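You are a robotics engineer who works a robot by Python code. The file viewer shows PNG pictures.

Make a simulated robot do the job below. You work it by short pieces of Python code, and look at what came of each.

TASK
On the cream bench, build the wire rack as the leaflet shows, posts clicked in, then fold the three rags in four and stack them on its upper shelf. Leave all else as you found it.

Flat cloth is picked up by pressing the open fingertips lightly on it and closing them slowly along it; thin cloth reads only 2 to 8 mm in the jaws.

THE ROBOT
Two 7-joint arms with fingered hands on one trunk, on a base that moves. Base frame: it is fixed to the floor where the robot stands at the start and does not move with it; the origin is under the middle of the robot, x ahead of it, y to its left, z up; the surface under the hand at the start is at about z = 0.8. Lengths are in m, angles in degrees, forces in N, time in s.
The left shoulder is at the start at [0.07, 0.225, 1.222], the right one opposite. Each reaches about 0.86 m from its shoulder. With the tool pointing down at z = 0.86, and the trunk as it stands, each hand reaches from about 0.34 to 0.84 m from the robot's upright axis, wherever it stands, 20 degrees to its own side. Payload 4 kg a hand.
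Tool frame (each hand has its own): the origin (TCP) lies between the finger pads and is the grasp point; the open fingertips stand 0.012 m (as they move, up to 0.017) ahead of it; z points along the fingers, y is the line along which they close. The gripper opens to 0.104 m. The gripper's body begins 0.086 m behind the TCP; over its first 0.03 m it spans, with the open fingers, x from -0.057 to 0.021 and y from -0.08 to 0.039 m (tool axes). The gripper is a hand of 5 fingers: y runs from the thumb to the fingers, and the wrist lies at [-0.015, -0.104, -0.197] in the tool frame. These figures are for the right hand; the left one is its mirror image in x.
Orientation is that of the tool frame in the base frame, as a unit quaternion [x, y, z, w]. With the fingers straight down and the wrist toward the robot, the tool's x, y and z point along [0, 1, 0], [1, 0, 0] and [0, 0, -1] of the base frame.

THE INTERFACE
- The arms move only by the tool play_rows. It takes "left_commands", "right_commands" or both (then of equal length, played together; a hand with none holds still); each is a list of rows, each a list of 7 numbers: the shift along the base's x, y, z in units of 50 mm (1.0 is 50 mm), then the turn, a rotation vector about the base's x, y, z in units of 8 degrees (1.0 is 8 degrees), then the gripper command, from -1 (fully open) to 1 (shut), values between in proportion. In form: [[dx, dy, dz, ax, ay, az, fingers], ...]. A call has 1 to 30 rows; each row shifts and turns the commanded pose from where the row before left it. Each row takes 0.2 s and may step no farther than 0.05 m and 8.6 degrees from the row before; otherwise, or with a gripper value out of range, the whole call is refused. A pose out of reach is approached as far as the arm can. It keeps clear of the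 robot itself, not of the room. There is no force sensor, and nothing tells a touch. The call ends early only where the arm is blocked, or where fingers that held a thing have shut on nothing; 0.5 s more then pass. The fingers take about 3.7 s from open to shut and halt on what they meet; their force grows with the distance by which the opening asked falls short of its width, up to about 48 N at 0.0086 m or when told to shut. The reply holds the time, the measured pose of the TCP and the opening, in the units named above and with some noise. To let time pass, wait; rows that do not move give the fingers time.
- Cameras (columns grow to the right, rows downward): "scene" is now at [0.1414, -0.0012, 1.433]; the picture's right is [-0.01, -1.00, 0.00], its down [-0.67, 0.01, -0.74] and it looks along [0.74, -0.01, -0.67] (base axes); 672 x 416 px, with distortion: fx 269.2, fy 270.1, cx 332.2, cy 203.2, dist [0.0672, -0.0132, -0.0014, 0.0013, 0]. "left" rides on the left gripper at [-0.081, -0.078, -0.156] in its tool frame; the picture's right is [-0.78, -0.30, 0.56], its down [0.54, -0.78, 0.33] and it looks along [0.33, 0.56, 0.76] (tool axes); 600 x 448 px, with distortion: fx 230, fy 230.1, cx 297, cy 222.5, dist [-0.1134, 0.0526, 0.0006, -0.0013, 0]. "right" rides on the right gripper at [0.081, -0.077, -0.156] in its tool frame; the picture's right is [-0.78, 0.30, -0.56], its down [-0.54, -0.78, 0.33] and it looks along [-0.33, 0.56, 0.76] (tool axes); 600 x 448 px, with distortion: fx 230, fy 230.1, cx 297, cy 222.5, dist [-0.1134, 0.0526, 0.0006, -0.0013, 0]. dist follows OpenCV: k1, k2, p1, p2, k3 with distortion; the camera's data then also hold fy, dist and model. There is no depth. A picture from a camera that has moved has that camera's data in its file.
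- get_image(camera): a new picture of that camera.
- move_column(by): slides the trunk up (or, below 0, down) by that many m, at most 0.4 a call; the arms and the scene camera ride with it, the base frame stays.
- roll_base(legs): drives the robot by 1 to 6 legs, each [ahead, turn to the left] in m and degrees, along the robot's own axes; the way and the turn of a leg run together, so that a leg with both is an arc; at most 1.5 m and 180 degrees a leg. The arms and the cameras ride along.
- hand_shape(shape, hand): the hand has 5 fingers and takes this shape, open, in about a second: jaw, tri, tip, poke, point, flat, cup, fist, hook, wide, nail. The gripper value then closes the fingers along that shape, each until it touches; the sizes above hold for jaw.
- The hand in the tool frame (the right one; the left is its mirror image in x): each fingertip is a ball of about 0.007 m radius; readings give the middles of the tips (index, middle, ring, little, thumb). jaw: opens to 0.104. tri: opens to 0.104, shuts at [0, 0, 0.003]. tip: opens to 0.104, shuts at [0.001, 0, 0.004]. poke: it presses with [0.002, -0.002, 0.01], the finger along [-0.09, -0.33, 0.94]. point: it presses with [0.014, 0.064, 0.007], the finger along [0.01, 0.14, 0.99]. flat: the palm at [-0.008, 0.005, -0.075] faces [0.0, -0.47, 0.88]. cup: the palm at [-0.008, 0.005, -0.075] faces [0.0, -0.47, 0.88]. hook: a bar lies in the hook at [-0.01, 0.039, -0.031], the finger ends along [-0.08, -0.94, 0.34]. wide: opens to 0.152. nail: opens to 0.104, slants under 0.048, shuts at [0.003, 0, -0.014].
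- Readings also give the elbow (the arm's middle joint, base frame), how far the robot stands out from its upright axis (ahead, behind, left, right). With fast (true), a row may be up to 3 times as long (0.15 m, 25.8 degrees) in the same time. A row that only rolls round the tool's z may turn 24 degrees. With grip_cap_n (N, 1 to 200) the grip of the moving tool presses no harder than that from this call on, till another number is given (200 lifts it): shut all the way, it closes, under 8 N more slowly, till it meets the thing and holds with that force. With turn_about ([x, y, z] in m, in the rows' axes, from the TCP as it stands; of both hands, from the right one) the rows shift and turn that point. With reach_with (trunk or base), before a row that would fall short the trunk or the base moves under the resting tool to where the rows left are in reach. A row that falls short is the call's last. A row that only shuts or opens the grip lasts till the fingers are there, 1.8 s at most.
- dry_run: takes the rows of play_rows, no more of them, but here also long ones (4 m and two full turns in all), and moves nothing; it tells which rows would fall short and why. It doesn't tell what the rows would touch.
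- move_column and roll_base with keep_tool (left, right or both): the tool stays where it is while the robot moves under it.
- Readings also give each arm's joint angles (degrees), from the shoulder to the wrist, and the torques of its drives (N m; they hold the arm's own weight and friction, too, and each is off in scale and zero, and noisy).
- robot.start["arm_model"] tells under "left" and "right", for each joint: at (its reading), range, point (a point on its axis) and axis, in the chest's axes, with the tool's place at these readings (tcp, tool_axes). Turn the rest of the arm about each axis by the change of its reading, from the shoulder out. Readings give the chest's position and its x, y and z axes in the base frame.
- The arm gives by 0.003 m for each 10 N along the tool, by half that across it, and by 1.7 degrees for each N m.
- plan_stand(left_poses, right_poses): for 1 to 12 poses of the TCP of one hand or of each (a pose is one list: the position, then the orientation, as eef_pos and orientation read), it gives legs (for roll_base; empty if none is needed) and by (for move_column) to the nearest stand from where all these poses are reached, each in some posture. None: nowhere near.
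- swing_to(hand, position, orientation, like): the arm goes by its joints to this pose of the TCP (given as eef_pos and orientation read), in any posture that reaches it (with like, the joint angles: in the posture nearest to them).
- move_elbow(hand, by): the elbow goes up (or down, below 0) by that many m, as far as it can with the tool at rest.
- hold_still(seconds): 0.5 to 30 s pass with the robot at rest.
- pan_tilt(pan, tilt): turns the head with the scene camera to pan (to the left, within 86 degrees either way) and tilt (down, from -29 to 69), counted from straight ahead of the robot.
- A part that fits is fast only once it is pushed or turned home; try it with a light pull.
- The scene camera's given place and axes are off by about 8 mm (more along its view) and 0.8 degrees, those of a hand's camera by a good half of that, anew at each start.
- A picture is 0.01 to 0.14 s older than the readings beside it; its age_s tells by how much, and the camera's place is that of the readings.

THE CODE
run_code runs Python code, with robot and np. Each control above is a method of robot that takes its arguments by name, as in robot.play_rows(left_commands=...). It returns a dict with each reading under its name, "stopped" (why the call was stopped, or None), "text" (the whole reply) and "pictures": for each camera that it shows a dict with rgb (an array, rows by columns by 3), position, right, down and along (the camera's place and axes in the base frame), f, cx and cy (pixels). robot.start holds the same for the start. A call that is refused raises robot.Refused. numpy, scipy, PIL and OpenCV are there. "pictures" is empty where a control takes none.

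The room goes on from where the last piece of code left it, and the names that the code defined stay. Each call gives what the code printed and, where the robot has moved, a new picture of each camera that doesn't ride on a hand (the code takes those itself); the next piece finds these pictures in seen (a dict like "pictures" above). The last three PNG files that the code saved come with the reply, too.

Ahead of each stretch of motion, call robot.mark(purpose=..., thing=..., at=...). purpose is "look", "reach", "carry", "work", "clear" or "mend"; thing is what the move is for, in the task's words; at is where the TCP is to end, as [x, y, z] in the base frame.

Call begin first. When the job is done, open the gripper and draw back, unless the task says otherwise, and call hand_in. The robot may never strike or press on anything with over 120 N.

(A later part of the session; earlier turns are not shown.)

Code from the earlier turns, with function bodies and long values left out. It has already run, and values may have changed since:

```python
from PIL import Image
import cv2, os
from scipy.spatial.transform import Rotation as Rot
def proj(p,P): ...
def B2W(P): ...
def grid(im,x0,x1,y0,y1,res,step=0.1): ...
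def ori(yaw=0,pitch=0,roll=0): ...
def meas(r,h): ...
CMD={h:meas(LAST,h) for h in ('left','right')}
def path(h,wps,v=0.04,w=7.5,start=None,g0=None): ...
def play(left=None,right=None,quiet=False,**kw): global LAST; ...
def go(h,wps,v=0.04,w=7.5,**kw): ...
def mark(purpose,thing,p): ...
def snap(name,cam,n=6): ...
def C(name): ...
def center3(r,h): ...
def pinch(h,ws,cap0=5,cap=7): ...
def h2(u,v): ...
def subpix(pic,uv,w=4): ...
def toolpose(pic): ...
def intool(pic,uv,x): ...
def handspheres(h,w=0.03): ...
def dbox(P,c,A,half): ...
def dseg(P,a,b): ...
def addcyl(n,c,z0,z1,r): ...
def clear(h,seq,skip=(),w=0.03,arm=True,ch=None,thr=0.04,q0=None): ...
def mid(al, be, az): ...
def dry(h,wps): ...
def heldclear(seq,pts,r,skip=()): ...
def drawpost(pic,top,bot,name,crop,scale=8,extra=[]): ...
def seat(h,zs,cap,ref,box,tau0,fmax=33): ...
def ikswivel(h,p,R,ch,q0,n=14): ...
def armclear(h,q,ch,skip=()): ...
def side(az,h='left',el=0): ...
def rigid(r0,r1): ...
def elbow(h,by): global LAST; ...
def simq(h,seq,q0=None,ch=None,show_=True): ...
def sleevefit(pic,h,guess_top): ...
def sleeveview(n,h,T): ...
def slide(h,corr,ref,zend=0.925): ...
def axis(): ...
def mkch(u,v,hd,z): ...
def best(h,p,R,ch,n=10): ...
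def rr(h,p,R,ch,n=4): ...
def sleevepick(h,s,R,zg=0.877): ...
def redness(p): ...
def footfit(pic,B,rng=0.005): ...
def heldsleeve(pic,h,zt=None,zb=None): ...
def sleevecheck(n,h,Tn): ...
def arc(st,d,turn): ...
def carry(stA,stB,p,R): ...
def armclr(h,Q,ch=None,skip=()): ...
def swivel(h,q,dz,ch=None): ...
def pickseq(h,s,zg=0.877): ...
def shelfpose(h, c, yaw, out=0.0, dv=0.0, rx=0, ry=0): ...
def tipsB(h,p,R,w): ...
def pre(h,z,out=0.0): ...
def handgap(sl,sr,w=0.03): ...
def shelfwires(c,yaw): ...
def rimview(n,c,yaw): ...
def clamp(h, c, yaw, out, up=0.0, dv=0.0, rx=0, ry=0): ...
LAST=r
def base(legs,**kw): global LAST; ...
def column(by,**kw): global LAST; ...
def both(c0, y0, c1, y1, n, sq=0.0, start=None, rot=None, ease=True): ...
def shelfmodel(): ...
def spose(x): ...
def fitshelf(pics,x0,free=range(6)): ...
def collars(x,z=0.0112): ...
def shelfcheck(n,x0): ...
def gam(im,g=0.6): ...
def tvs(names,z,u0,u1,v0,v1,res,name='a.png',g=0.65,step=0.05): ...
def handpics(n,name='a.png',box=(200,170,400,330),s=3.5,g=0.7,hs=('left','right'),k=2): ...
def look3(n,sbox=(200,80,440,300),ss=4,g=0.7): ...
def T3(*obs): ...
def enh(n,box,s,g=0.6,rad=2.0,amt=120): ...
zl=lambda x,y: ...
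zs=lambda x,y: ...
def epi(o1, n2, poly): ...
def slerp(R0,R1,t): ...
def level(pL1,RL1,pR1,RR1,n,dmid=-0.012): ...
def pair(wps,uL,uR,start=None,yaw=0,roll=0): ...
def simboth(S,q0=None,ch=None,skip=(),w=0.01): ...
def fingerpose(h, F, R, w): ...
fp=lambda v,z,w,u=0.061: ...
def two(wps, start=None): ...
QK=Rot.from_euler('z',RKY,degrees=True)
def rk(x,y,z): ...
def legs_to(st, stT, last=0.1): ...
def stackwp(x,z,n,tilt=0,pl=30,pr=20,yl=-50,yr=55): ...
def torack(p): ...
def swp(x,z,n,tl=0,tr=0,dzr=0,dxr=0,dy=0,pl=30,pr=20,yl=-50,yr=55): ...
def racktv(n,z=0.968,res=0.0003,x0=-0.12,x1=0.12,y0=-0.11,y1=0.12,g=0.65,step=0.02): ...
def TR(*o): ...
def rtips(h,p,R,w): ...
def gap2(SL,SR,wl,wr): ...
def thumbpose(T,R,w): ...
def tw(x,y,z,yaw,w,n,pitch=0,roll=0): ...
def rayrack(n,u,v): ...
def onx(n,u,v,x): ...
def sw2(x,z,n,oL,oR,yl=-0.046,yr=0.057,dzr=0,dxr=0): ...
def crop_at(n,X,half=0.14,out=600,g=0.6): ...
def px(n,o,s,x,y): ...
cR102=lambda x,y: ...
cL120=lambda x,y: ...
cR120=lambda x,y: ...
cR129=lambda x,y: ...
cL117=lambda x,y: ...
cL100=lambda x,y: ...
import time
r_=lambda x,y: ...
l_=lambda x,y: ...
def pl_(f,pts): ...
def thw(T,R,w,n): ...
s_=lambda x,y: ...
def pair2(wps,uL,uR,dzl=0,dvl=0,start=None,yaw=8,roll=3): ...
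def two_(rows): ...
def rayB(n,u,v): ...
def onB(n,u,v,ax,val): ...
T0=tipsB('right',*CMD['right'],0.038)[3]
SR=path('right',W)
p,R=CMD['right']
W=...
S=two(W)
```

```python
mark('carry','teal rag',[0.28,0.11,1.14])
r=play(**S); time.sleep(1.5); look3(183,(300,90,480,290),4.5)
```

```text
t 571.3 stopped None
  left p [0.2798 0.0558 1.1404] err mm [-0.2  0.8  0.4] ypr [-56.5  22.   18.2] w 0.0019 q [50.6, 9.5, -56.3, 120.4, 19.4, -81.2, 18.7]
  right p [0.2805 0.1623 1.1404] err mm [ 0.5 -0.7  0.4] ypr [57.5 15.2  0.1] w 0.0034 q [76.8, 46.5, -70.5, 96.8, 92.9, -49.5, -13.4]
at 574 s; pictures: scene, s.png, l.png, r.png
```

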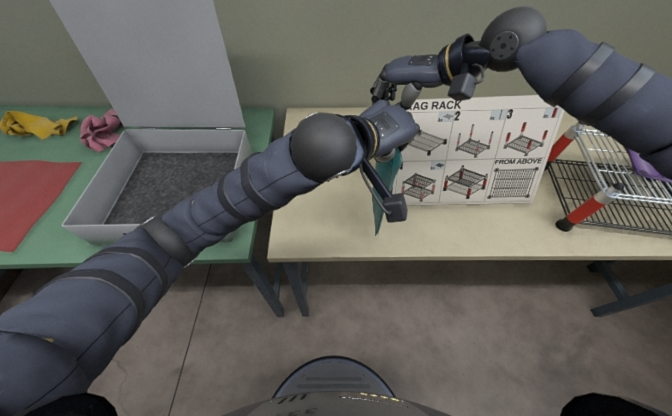

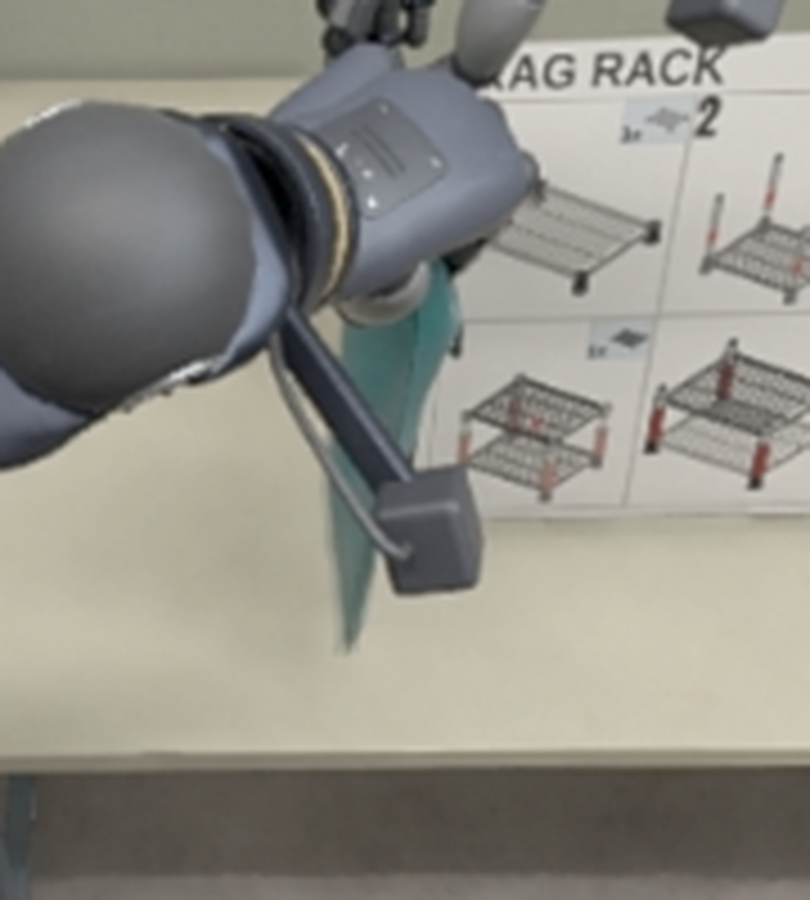

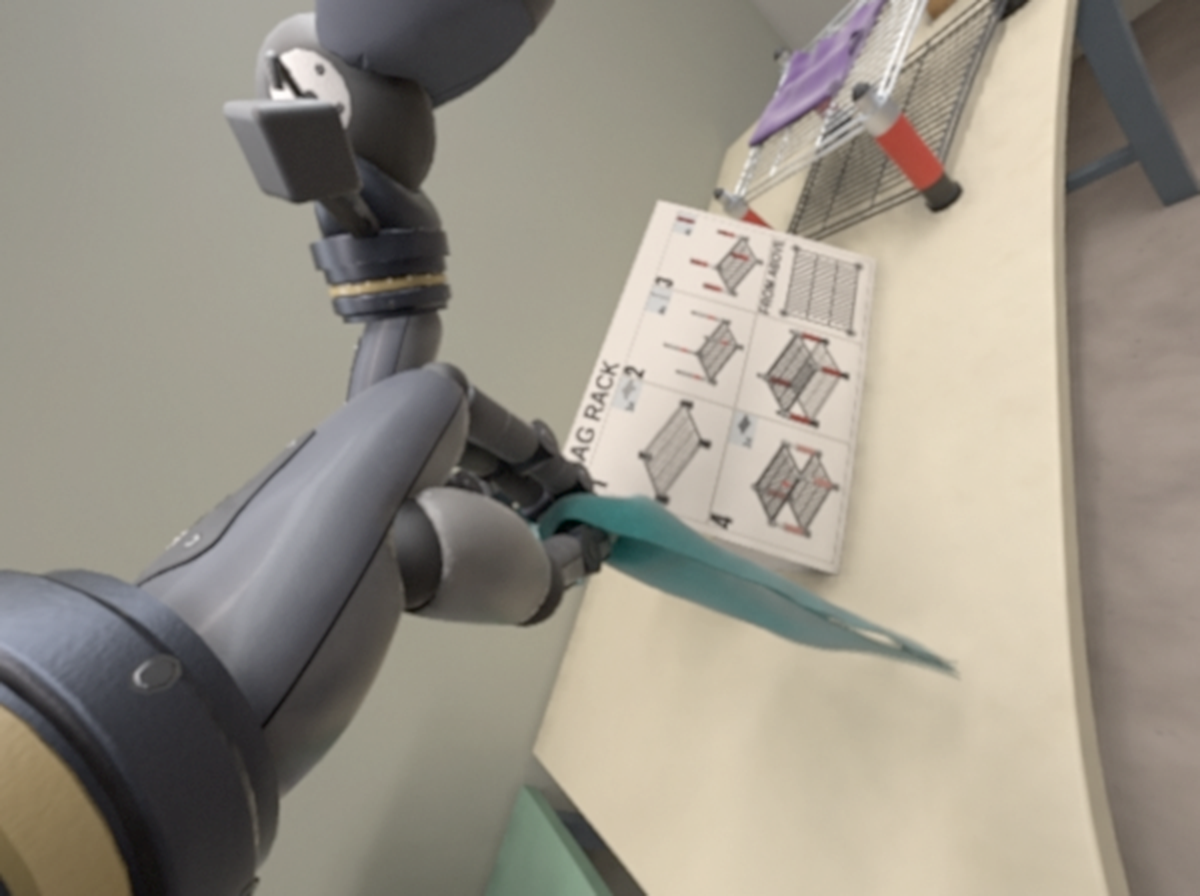

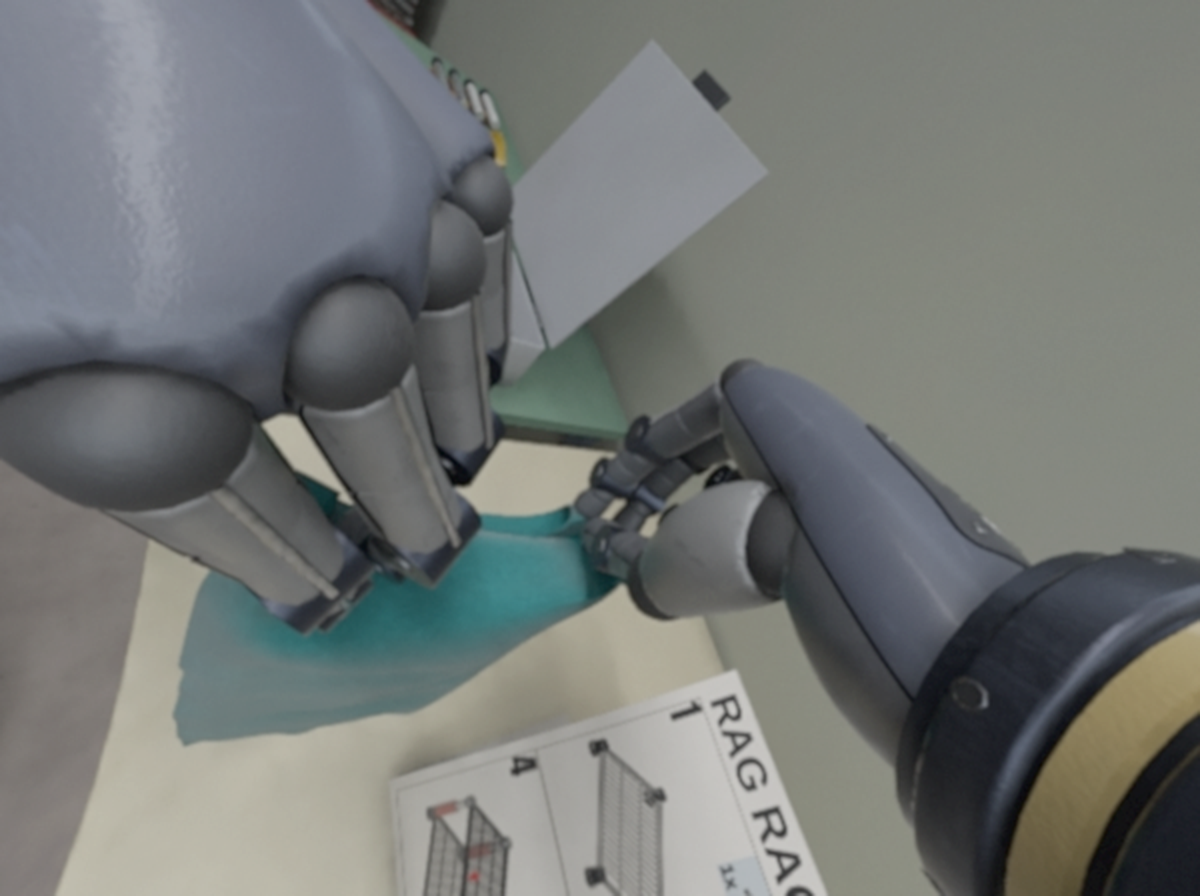

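```python
snap('S184','scene',3); snap('L184','left',4); snap('R184','right',3)
Image.fromarray(enh('L184',(250,225,490,355),7)).save('a.png'); Image.fromarray(enh('R184',(70,220,330,390),6)).save('b.png')
print('near foot',T3(('S184',377,235.3),('L184',478,337.5),('R184',92,371.5)))
print('far foot',T3(('L184',407,323),('R184',207,355)))
```

```text
near foot (array([0.293 , 0.0422, 0.8558]), [[-1.3, 0.1], [0.5, -4.7], [0.8, -2.6]])
far foot (array([0.3005, 0.2315, 0.7325]), [[2.3, -3.5], [1.1, -4.9]])
at 574 s; pictures: a.png, b.png
```

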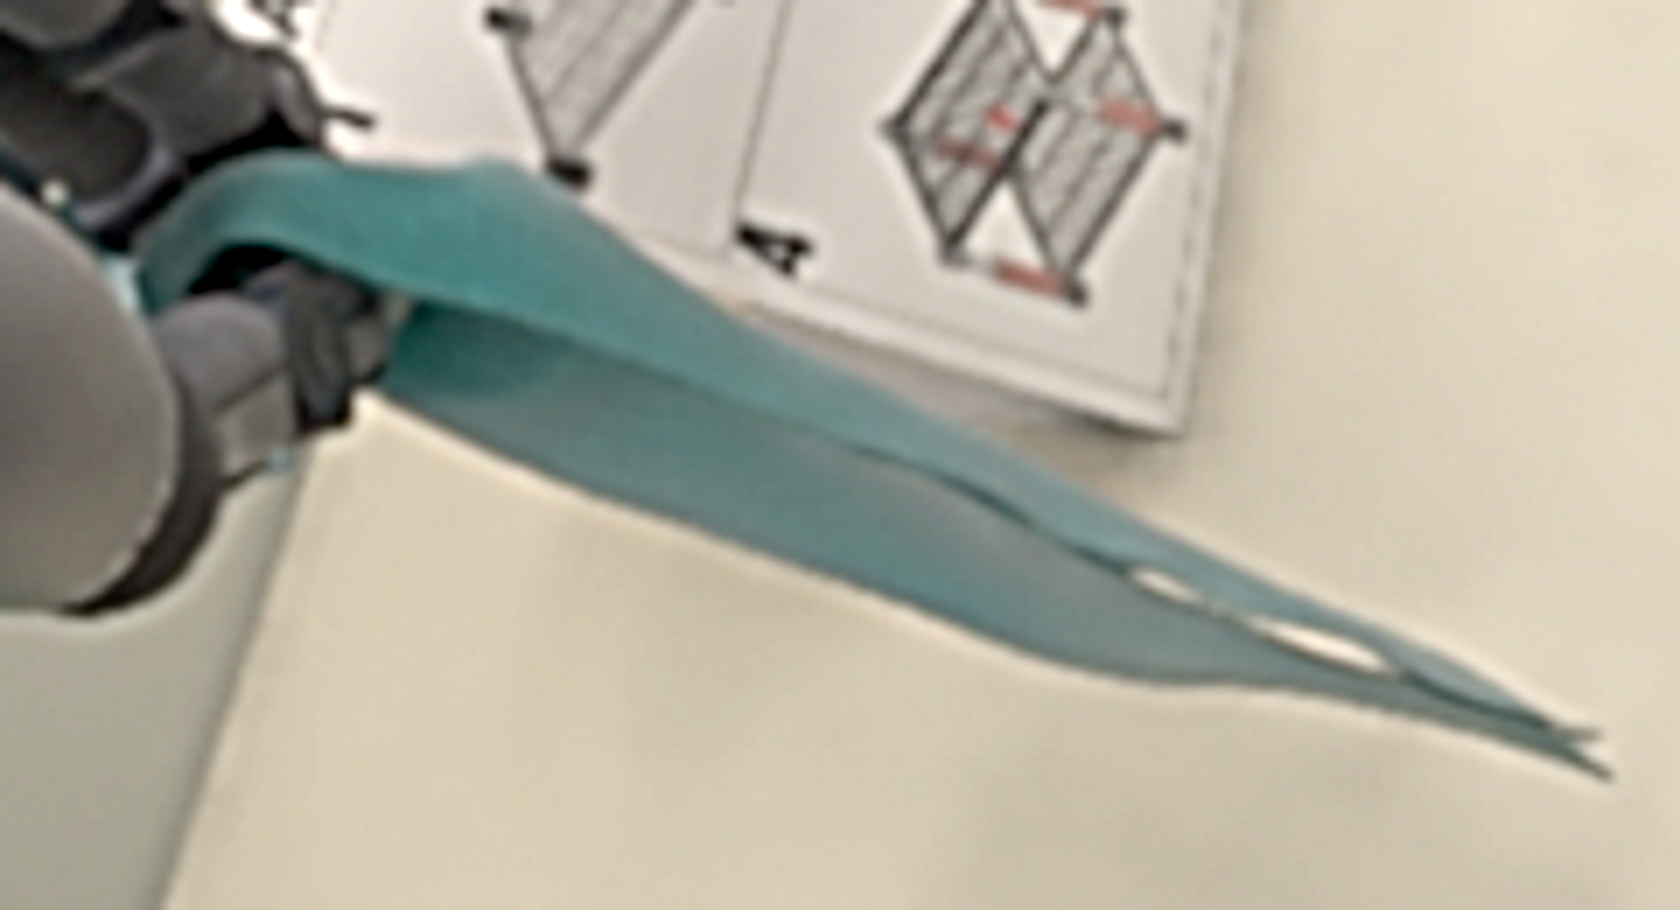

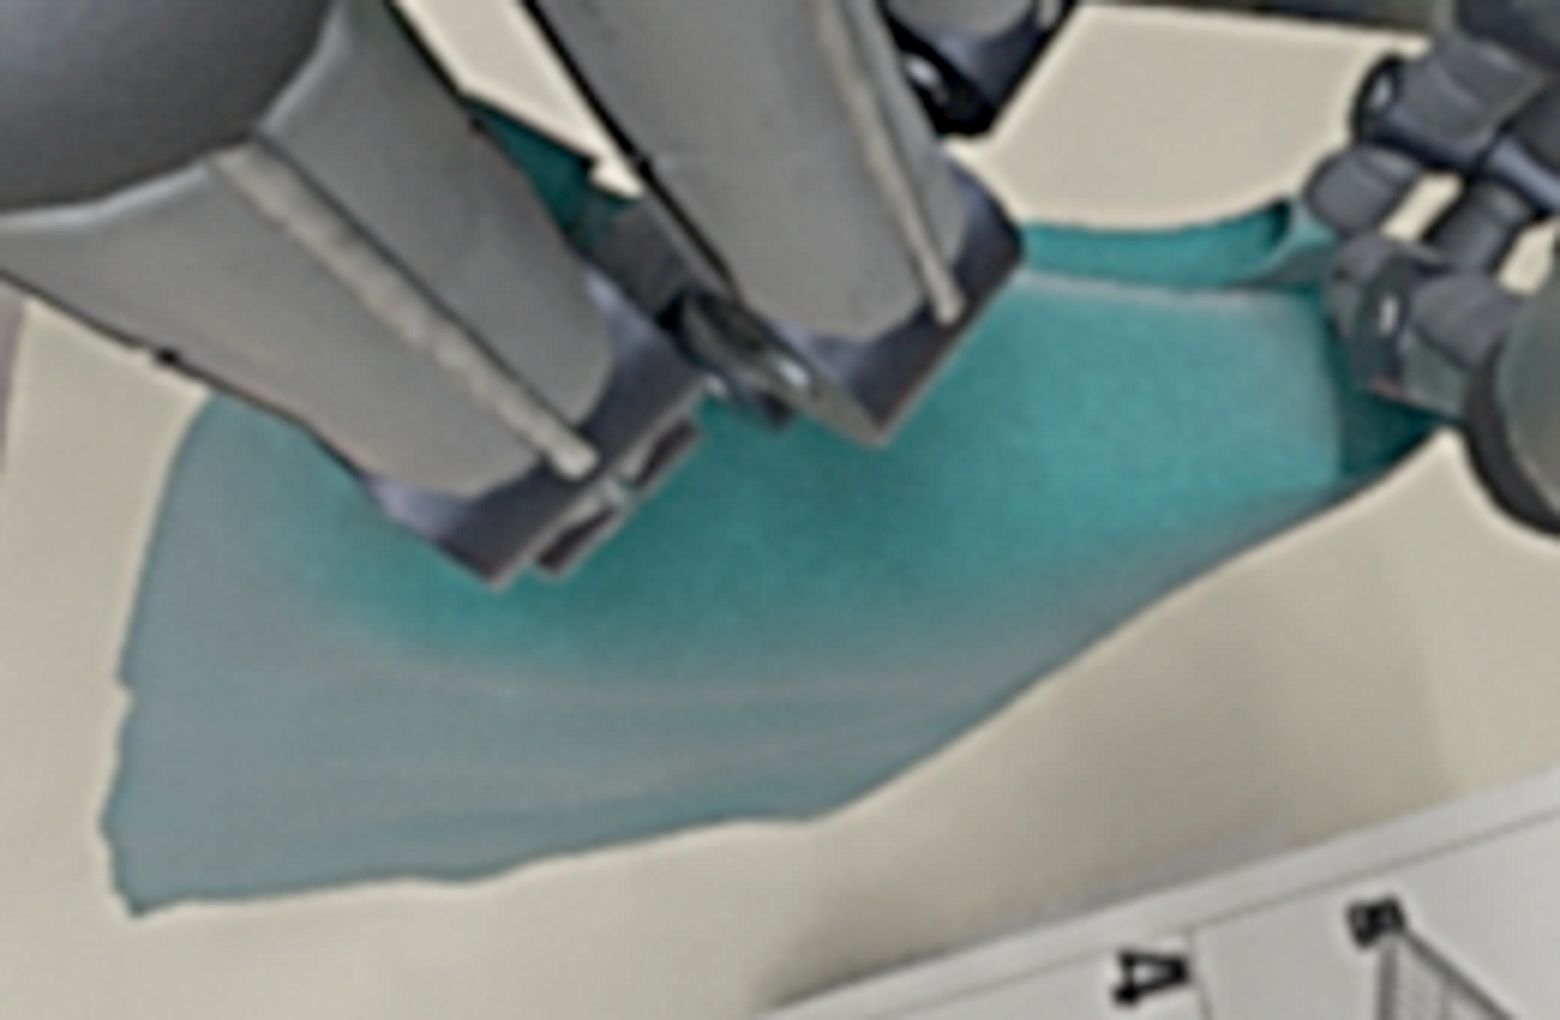

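```python
print(LAST['trunk travel left (down, up)'])
SC=np.array([0.004,0.010]); SY=-10.0; QS=QK*Rot.from_euler('z',SY,degrees=True)
def sk(x,y,z):
    o=rk(SC[0],SC[1],0); return o+QS.apply([x,y,0])+[0,0,z-o[2]]
def tostack(p):
    o=rk(SC[0],SC[1],0); d=QS.inv().apply(np.array(p)-o); d[2]=p[2]; return d
def sw3(x,z,n,oL,oR,yl=-0.045,yr=0.063,dzr=0,dxr=0):
    return (sk(x,yl,z),QS*ori(*oL),sk(x+dxr,yr,z+dzr),QS*ori(*oR),n)
print(sk(0,-0.52,0),sk(0,0,1))
st=tuple(map(float,axis()))+(1.297,)
for xs,ys,zc in ((0.0,-0.53,1.45),(0.02,-0.54,1.45),(-0.02,-0.54,1.43)):
    a=sk(xs,ys,0); stS=(a[0],a[1],-20.4,zc); ch=mkch(*stS)
    start={h:carry(st,stS,*CMD[h]) for h in CMD}; print(stS,[tostack(start[h][0]).round(3) for h in start])
    W=[sw3(-0.10,1.255,6,(-60,24,16),(50,15,0)),sw3(-0.035,1.235,3,(-60,22,16),(52,15,0)),sw3(0.03,1.17,3,(-64,16,16),(54,15,0)),sw3(0.083,1.105,3,(-68,14,16),(55,12,0)),sw3(0.015,1.047,4,(-74,22,16),(52,2,-2)),sw3(-0.05,0.994,5,(-78,30,16),(50,-8,-4))]
    S=two(W,start=start); Q=simboth(S,{h:[LAST[h+'_joint angles']] for h in CMD},ch); print(min(gap2(S['left'],S['right'],0.015,0.015)))
```

```text
[-0.792, 0.148]
[ 0.822  -0.2968  0.    ] [1.0032 0.1906 1.    ]
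(np.float64(0.818496292255197), np.float64(-0.306145816303571), -20.4, 1.45) [array([ 0.1  , -0.043,  1.293]), array([0.098, 0.065, 1.293])]
q end [  56.   43. -107.   91.   53.   16.  -10.] max step 13.0 min margin 11.0 joint 4 err 0.0 elbow [0.51 0.11 1.3 ]
arm clearance {}
clearance (m,row,sphere of 84): {'rack': (0.0195, 23, 68)} q end 
q end [ 62.   6. -89.  59.  58. -46.   9.] max step 8.0 min margin 29.0 joint 2 err 0.0 elbow [ 1.17 -0.05  1.3 ]
arm clearance {}
clearance (m,row,sphere of 84): {'rack': (0.023, 23, 0)} q end 
gap 0.023 24 24
(0.022, 55, 75)
(np.float64(0.8337562115718167), np.float64(-0.3224900771449263), -20.4, 1.45) [array([ 0.12 , -0.053,  1.293]), array([0.118, 0.055, 1.293])]
q end [ 20.  39. -51.  89. 113. -26. -95.] max step 32.0 min margin 13.0 joint 4 err 0.0 elbow [ 0.51 -0.01  1.2 ]
arm clearance {}
clearance (m,row,sphere of 84): {'rack': (0.0195, 23, 68)} q end 
q end [ 63.   1. -90.  52.  61. -45.   6.] max step 8.0 min margin 24.0 joint 2 err 0.0 elbow [ 1.16 -0.05  1.3 ]
arm clearance {}
clearance (m,row,sphere of 84): {'rack': (0.023, 23, 0)} q end 
gap 0.023 24 24
(0.022, 55, 75)
(np.float64(0.7962649319921411), np.float64(-0.30854719525205365), -20.4, 1.43) [array([ 0.08 , -0.053,  1.273]), array([0.078, 0.055, 1.273])]
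q end [  58.   42. -106.   93.   58.   12.  -14.] max step 15.0 min margin 13.0 joint 4 err 0.0 elbow [0.5  0.11 1.29]
arm clearance {}
clearance (m,row,sphere of 84): {'rack': (0.0195, 23, 68)} q end 
q end [ 64.   9. -89.  62.  61. -47.   7.] max step 7.0 min margin 32.0 joint 2 err 0.0 elbow [ 1.17 -0.05  1.29]
arm clearance {}
clearance (m,row,sphere of 84): {'rack': (0.023, 23, 0)} q end 
gap 0.023 24 24
(0.022, 55, 75)
at 574 s; pictures: none, as the robot has not moved
```

```python
stS=(0.8185,-0.306,-20.4)
legs=legs_to(np.array(st[:3]),stS,0.15); print(legs)
mark('carry','teal rag',sk(0.10,0.01,1.28))
r=column(0.143); r=base(legs); print(axis())
time.sleep(2)
for h in CMD: print(h,tostack(CMD[h][0]).round(4),tostack(meas(LAST,h)[0]).round(4))
look3(185,(240,90,440,290),4.5)
```

```text
[[0, -84.95945327662655], [0.5330830453100506, 0], [0.15, 65.35945327662654]]
t 576.2 stopped None
left B [0.28   0.0557 1.283 ] w 0.0019 q [50.8, 9.6, -56.4, 120.5, 19.5, -81.2, 18.8] elb [-0.0865 -0.0941  1.24  ]
right B [0.2813 0.1626 1.2824] w 0.0034 q [77.6, 46.6, -71.6, 96.7, 93.4, -49.0, -13.5] elb [ 0.6291 -0.1283  1.394 ]
base [ 0.1734 -0.4307] hd -0.7999999999999972 chest z 1.4392
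t 586.5 stopped None
left B [1.0938 0.1139 1.2831] w 0.0015 q [50.8, 9.5, -56.5, 120.5, 19.2, -81.2, 18.8] elb [0.6989 0.0984 1.24  ]
right B [1.1315 0.2146 1.2829] w 0.003 q [77.4, 46.5, -71.3, 96.5, 93.5, -49.1, -13.8] elb [ 1.3573 -0.1793  1.393 ]
base [ 0.8229 -0.3052] hd -20.999999999999996 chest z 1.4392
(np.float64(0.8229164561158943), np.float64(-0.3052100199103194), np.float64(-20.999999999999996))
left [ 0.1118 -0.0409  1.2823] [ 0.1116 -0.0403  1.2831]
right [0.1113 0.0671 1.2823] [0.1119 0.0672 1.2829]
at 588 s; pictures: scene, s.png, l.png, r.png
```

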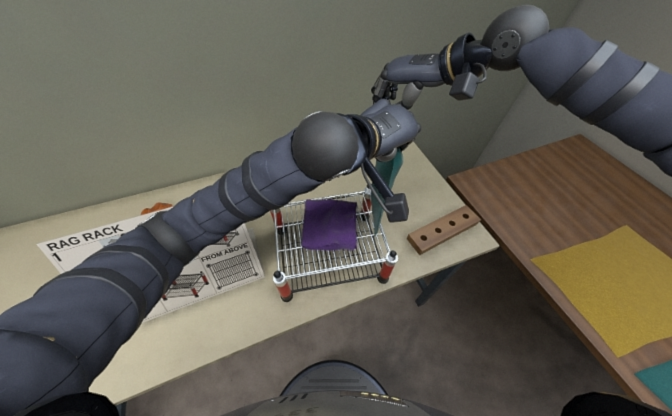

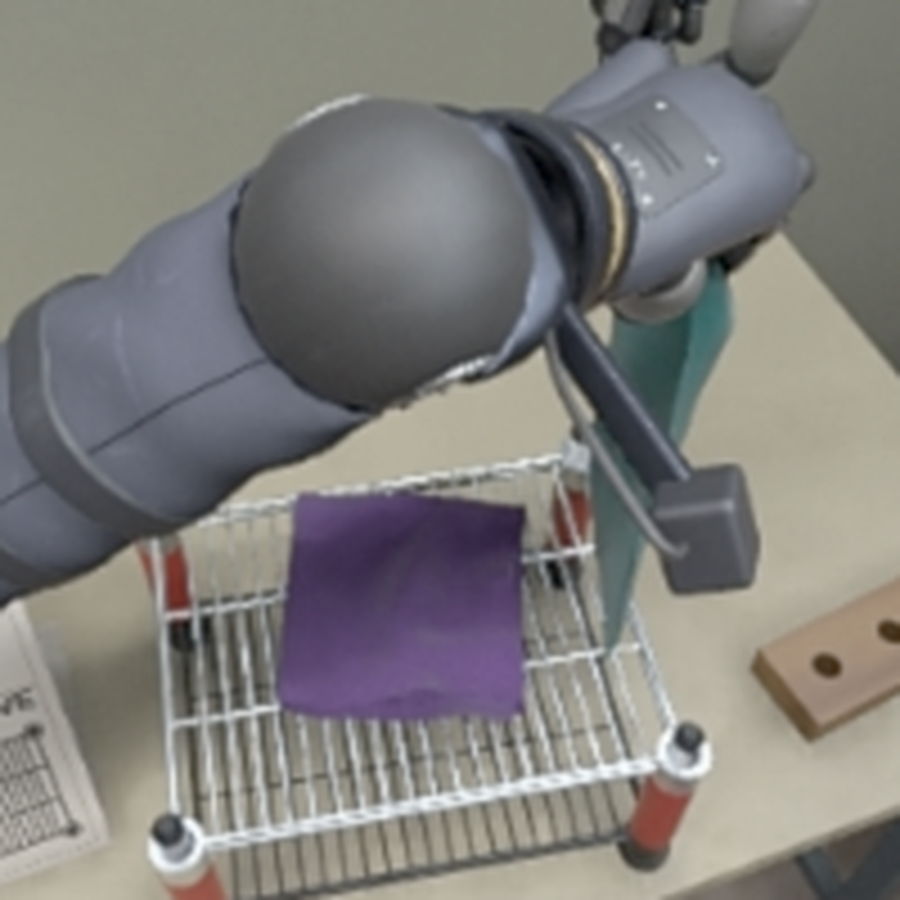

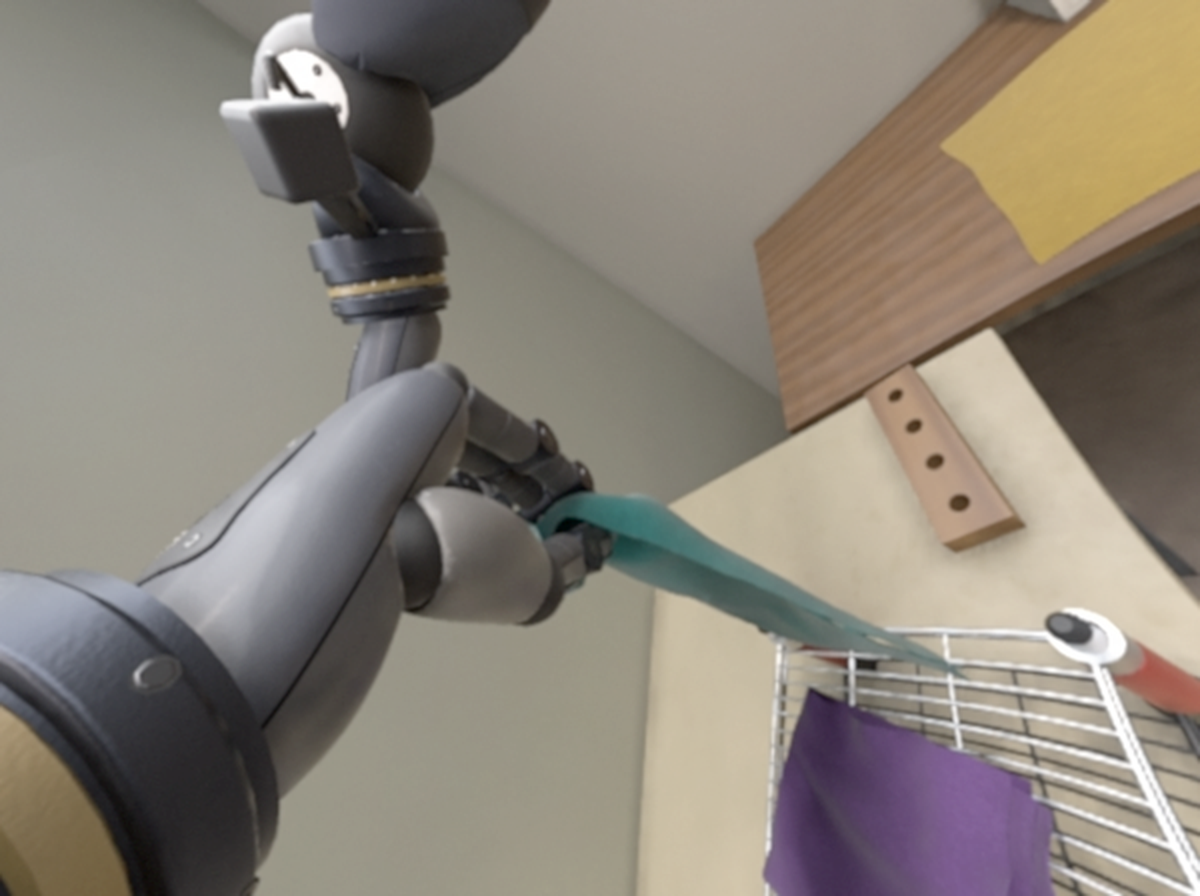

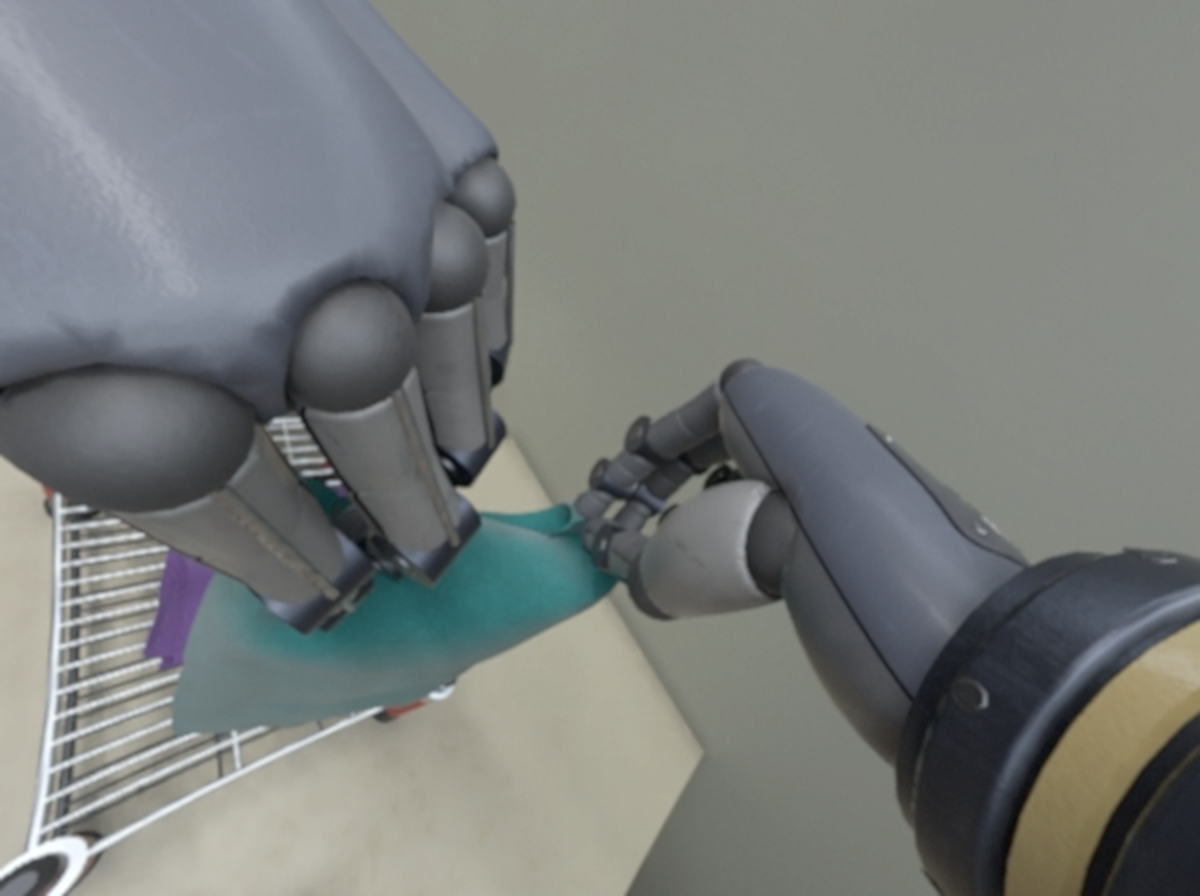

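```python
time.sleep(2)
snap('S186','scene',3); snap('L186','left',3); snap('R186','right',3)
def stacktv(n,z=0.968,res=0.0004,x0=-0.14,x1=0.14,y0=-0.12,y1=0.12,g=0.65,step=0.02):
    p=C(n); xs=np.arange(x0,x1,res); ys=np.arange(y1,y0,-res); X,Y=np.meshgrid(xs,ys)
    P=B2W(QS.apply(np.stack([X.ravel(),Y.ravel(),np.zeros(X.size)],1))+sk(0,0,z))
    uv=proj(p,P); c=(P-p['position'])@np.array(p['along']); uv[c<0.02]=-10
    im=gam(cv2.remap(p['rgb'],uv[:,0].reshape(X.shape).astype(np.float32),uv[:,1].reshape(X.shape).astype(np.float32),cv2.INTER_CUBIC),g)
    return grid(im,x0,x1,y0,y1,res,step) if step else im
Image.fromarray(np.hstack([stacktv('S186'),stacktv('L186')])).save('a.png')
Image.fromarray(np.hstack([enh('S186',(360,170,400,245),8),enh('L186',(380,285,500,360),8)])).save('b.png')
Image.fromarray(enh('R186',(70,300,260,390),7)).save('c.png')
```

```text
at 588 s; pictures: a.png, b.png, c.png
```

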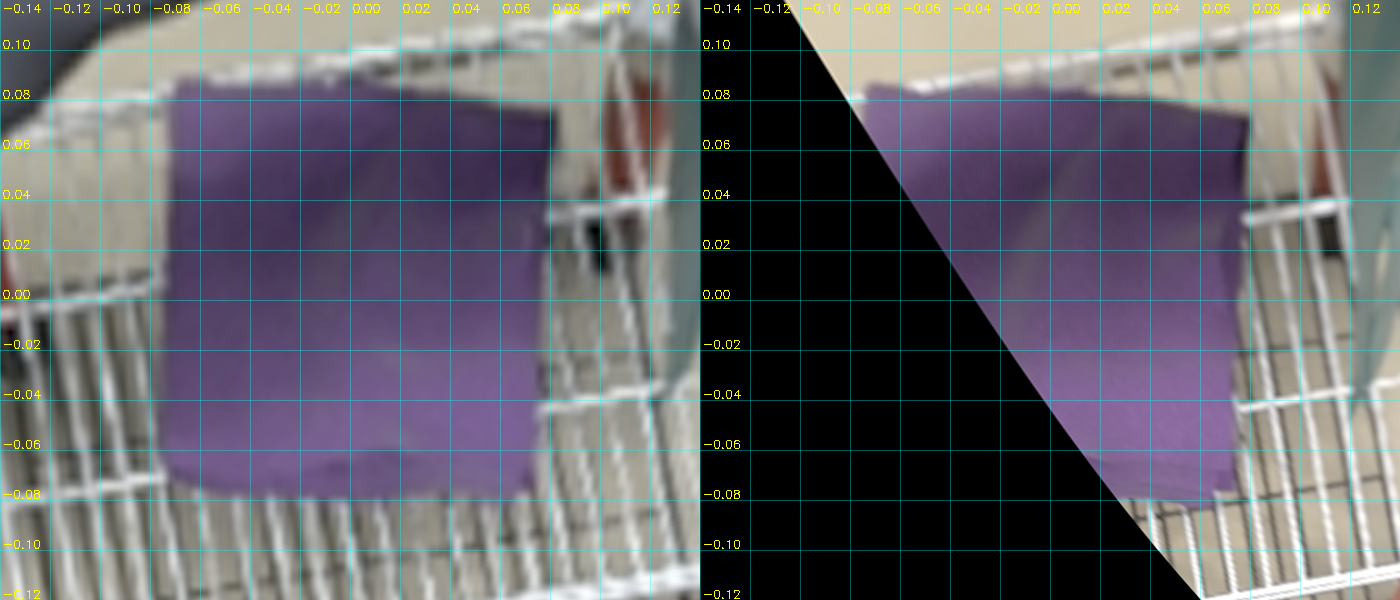

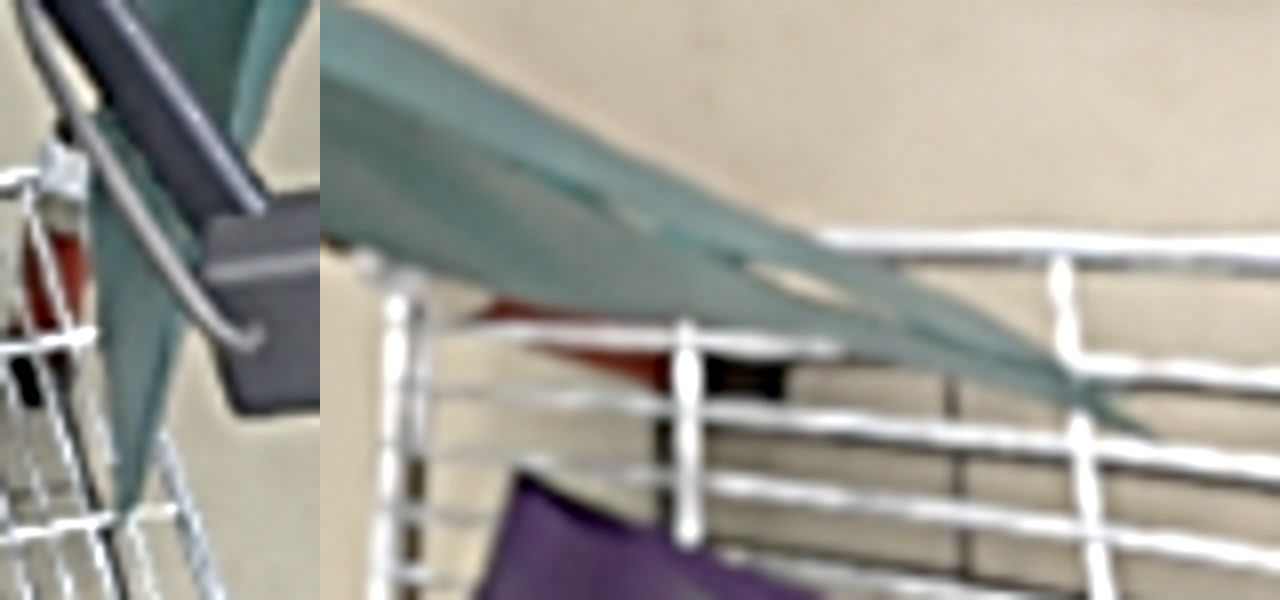

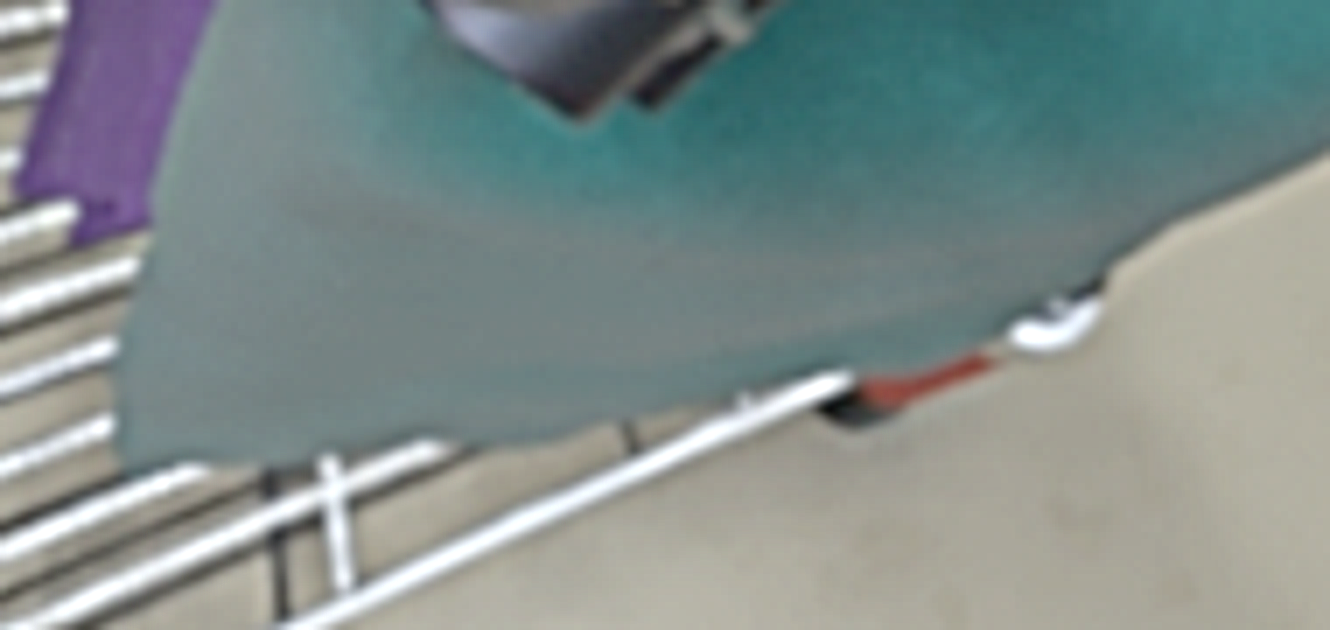

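```python
def TS(*o):
    X,res=T3(*o); return tostack(X).round(4),res
print('near',TS(('S186',375,235.6),('L186',484,339),('R186',87.2,367.3)))
print('far',TS(('S186',371.3,184),('R186',70+890/7,300+370/7)))
def onS(n,u,v,ax,val):
    o,d=rayB(n,u,v); a=tostack(o); b=tostack(o+d)-a; return (a+b*(val-a[ax])/b[ax]).round(3)
for q in ((123,472),(300,462),(530,440),(700,405),(890,370),(1010,322),(1180,225)): print(q,[onS('R186',70+q[0]/7,300+q[1]/7,0,x).tolist() for x in (0.108,0.116)])
```

```text
near (array([ 0.1206, -0.0597,  1.0032]), [[-0.4, 0.7], [-1.6, -3.0], [0.4, -1.8]])
far (array([0.1302, 0.0591, 1.0615]), [[5.2, 2.8], [4.8, -12.0]])
(123, 472) [[0.108, -0.057, 0.868], [0.116, -0.058, 0.942]]
(300, 462) [[0.108, -0.019, 0.778], [0.116, -0.026, 0.864]]
(530, 440) [[0.108, 0.058, 0.641], [0.116, 0.041, 0.745]]
(700, 405) [[0.108, 0.126, 0.597], [0.116, 0.1, 0.707]]
(890, 370) [[0.108, 0.231, 0.518], [0.116, 0.191, 0.639]]
(1010, 322) [[0.108, 0.249, 0.628], [0.116, 0.207, 0.734]]
(1180, 225) [[0.108, 0.22, 0.861], [0.116, 0.182, 0.936]]
at 588 s; pictures: none, as the robot has not moved
```

```python
Y=dict(yl=-0.048,yr=0.060)
W=[sw3(0.0,1.283,4,(-58,22,17),(54,15,0),dzr=-0.002,**Y),sw3(-0.085,1.275,4,(-58,24,16),(52,15,0),dzr=-0.005,**Y),sw3(-0.103,1.252,3,(-58,24,16),(50,15,0),dzr=-0.005,**Y)]
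S=two(W); Q=simboth(S)
mark('carry','teal rag',sk(-0.10,0.01,1.25))
r=play(**S); time.sleep(2); look3(187,(240,90,440,290),4.5)
```

```text
q end [ 30.  52. -33. 135.  49. -54.   3.] max step 5.0 min margin 9.0 joint 4 err 0.0 elbow [0.45 0.05 1.26]
arm clearance {}
clearance (m,row,sphere of 84): {} q end 
q end [ 78.  16. -80.  90.  56. -49.  29.] max step 7.0 min margin 39.0 joint 2 err 0.0 elbow [ 1.24 -0.05  1.38]
arm clearance {}
clearance (m,row,sphere of 84): {} q end 
gap 0.023 11 11
t 590.8 stopped None
  left p [0.8881 0.182  1.2534] err mm [-1.9  0.4  1.4] ypr [-78.8  24.2  16.6] w 0.0 q [30.2, 52.1, -32.6, 134.8, 49.2, -53.9, 2.5]
  right p [0.9269 0.2818 1.2477] err mm [-0.7 -0.9  0.7] ypr [29.4 14.9  0. ] w 0.003 q [78.2, 16.5, -79.6, 90.5, 56.0, -49.5, 29.3]
at 592 s; pictures: scene, s.png, l.png, r.png
```

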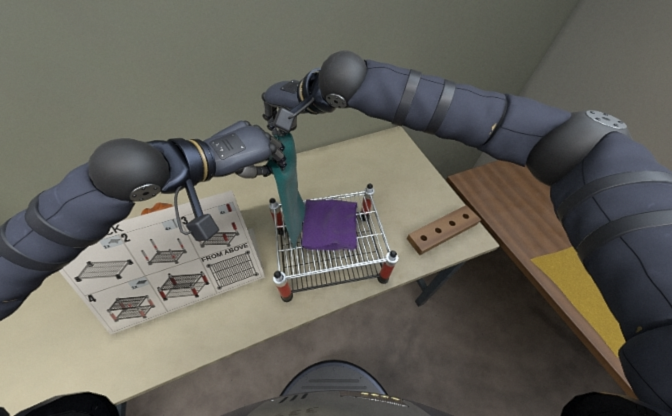

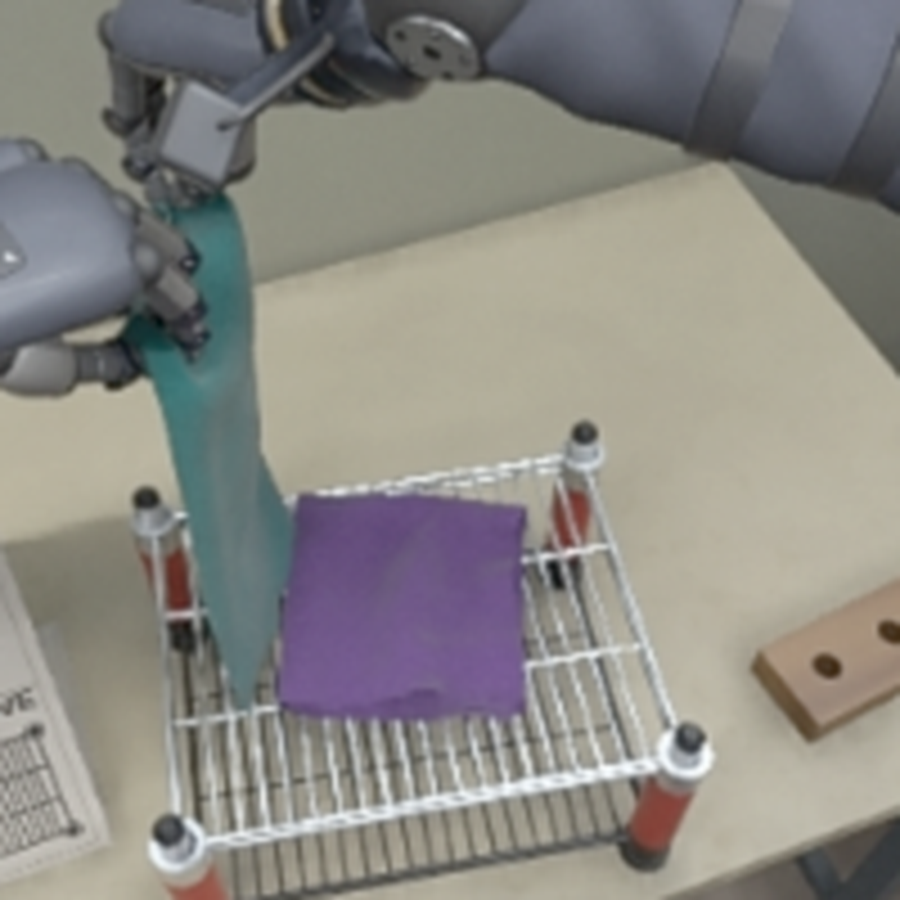

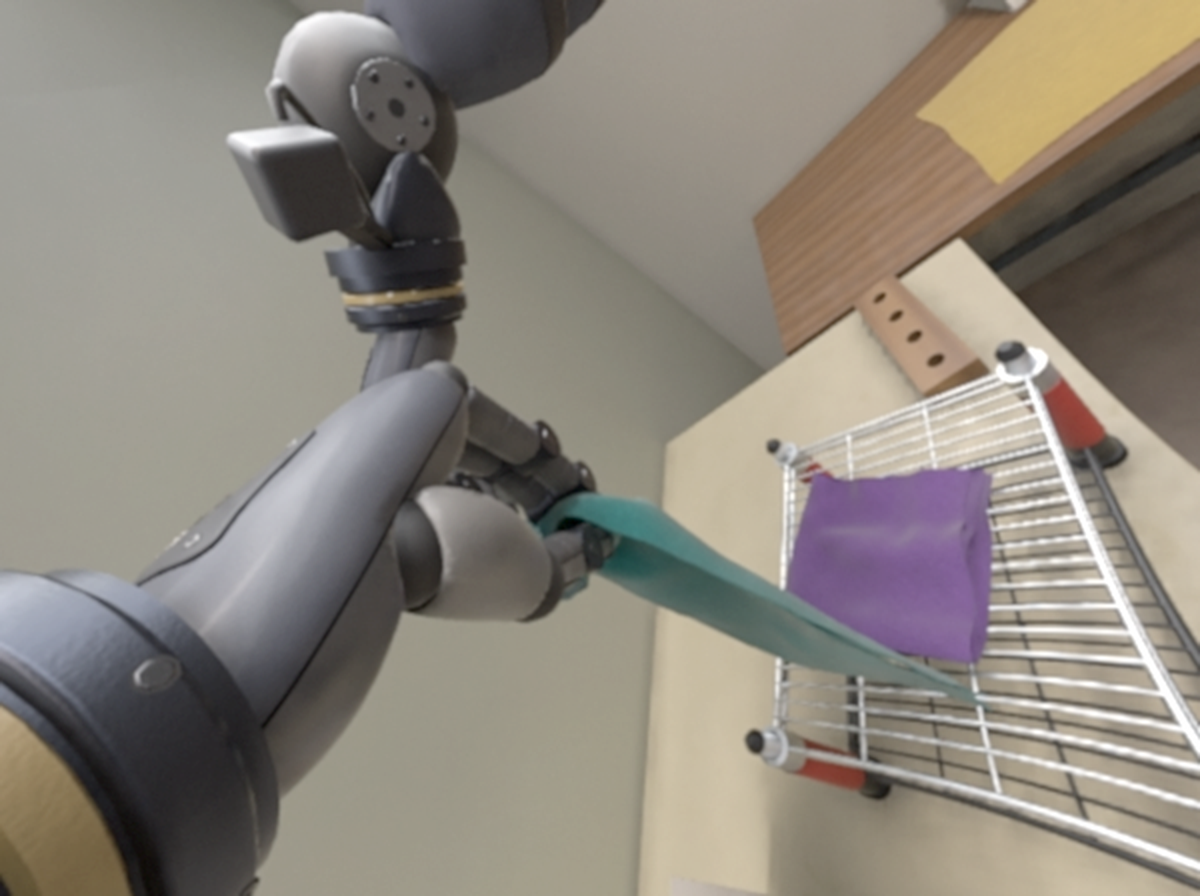

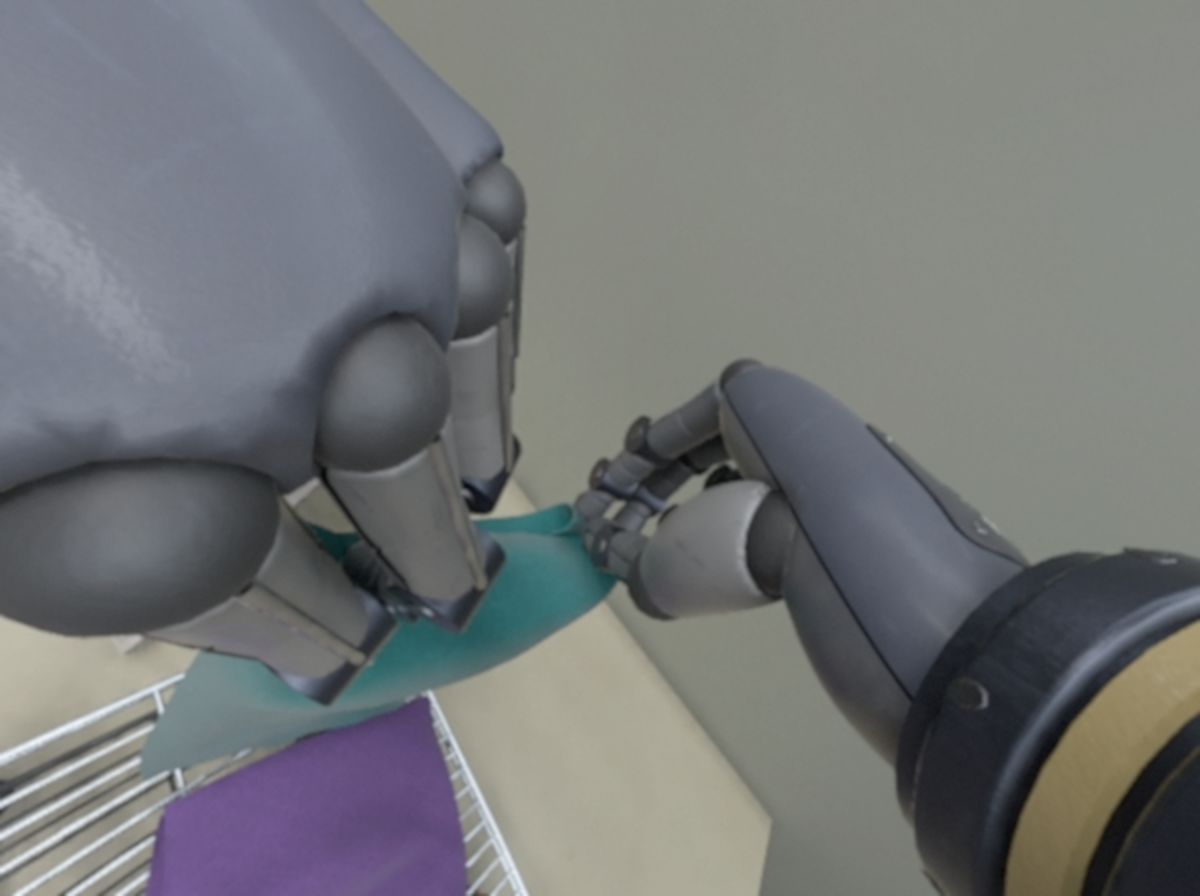

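```python
snap('S188','scene',3); snap('L188','left',3); snap('R188','right',3)
print('near',TS(('S187',240+245/4.5-.5,90+712/4.5-.5),('L187',495.5,353.5),('R187',70.7,388)))
Image.fromarray(np.hstack([enh('S188',(272,170,322,260),9),enh('L188',(370,280,505,370),9)])).save('b.png')
Image.fromarray(enh('R188',(60,320,250,410),7)).save('c.png')
```

```text
near (array([-0.0959, -0.0787,  0.9719]), [[-0.7, 1.3], [-2.7, -3.9], [1.7, -2.3]])
at 592 s; pictures: b.png, c.png
```

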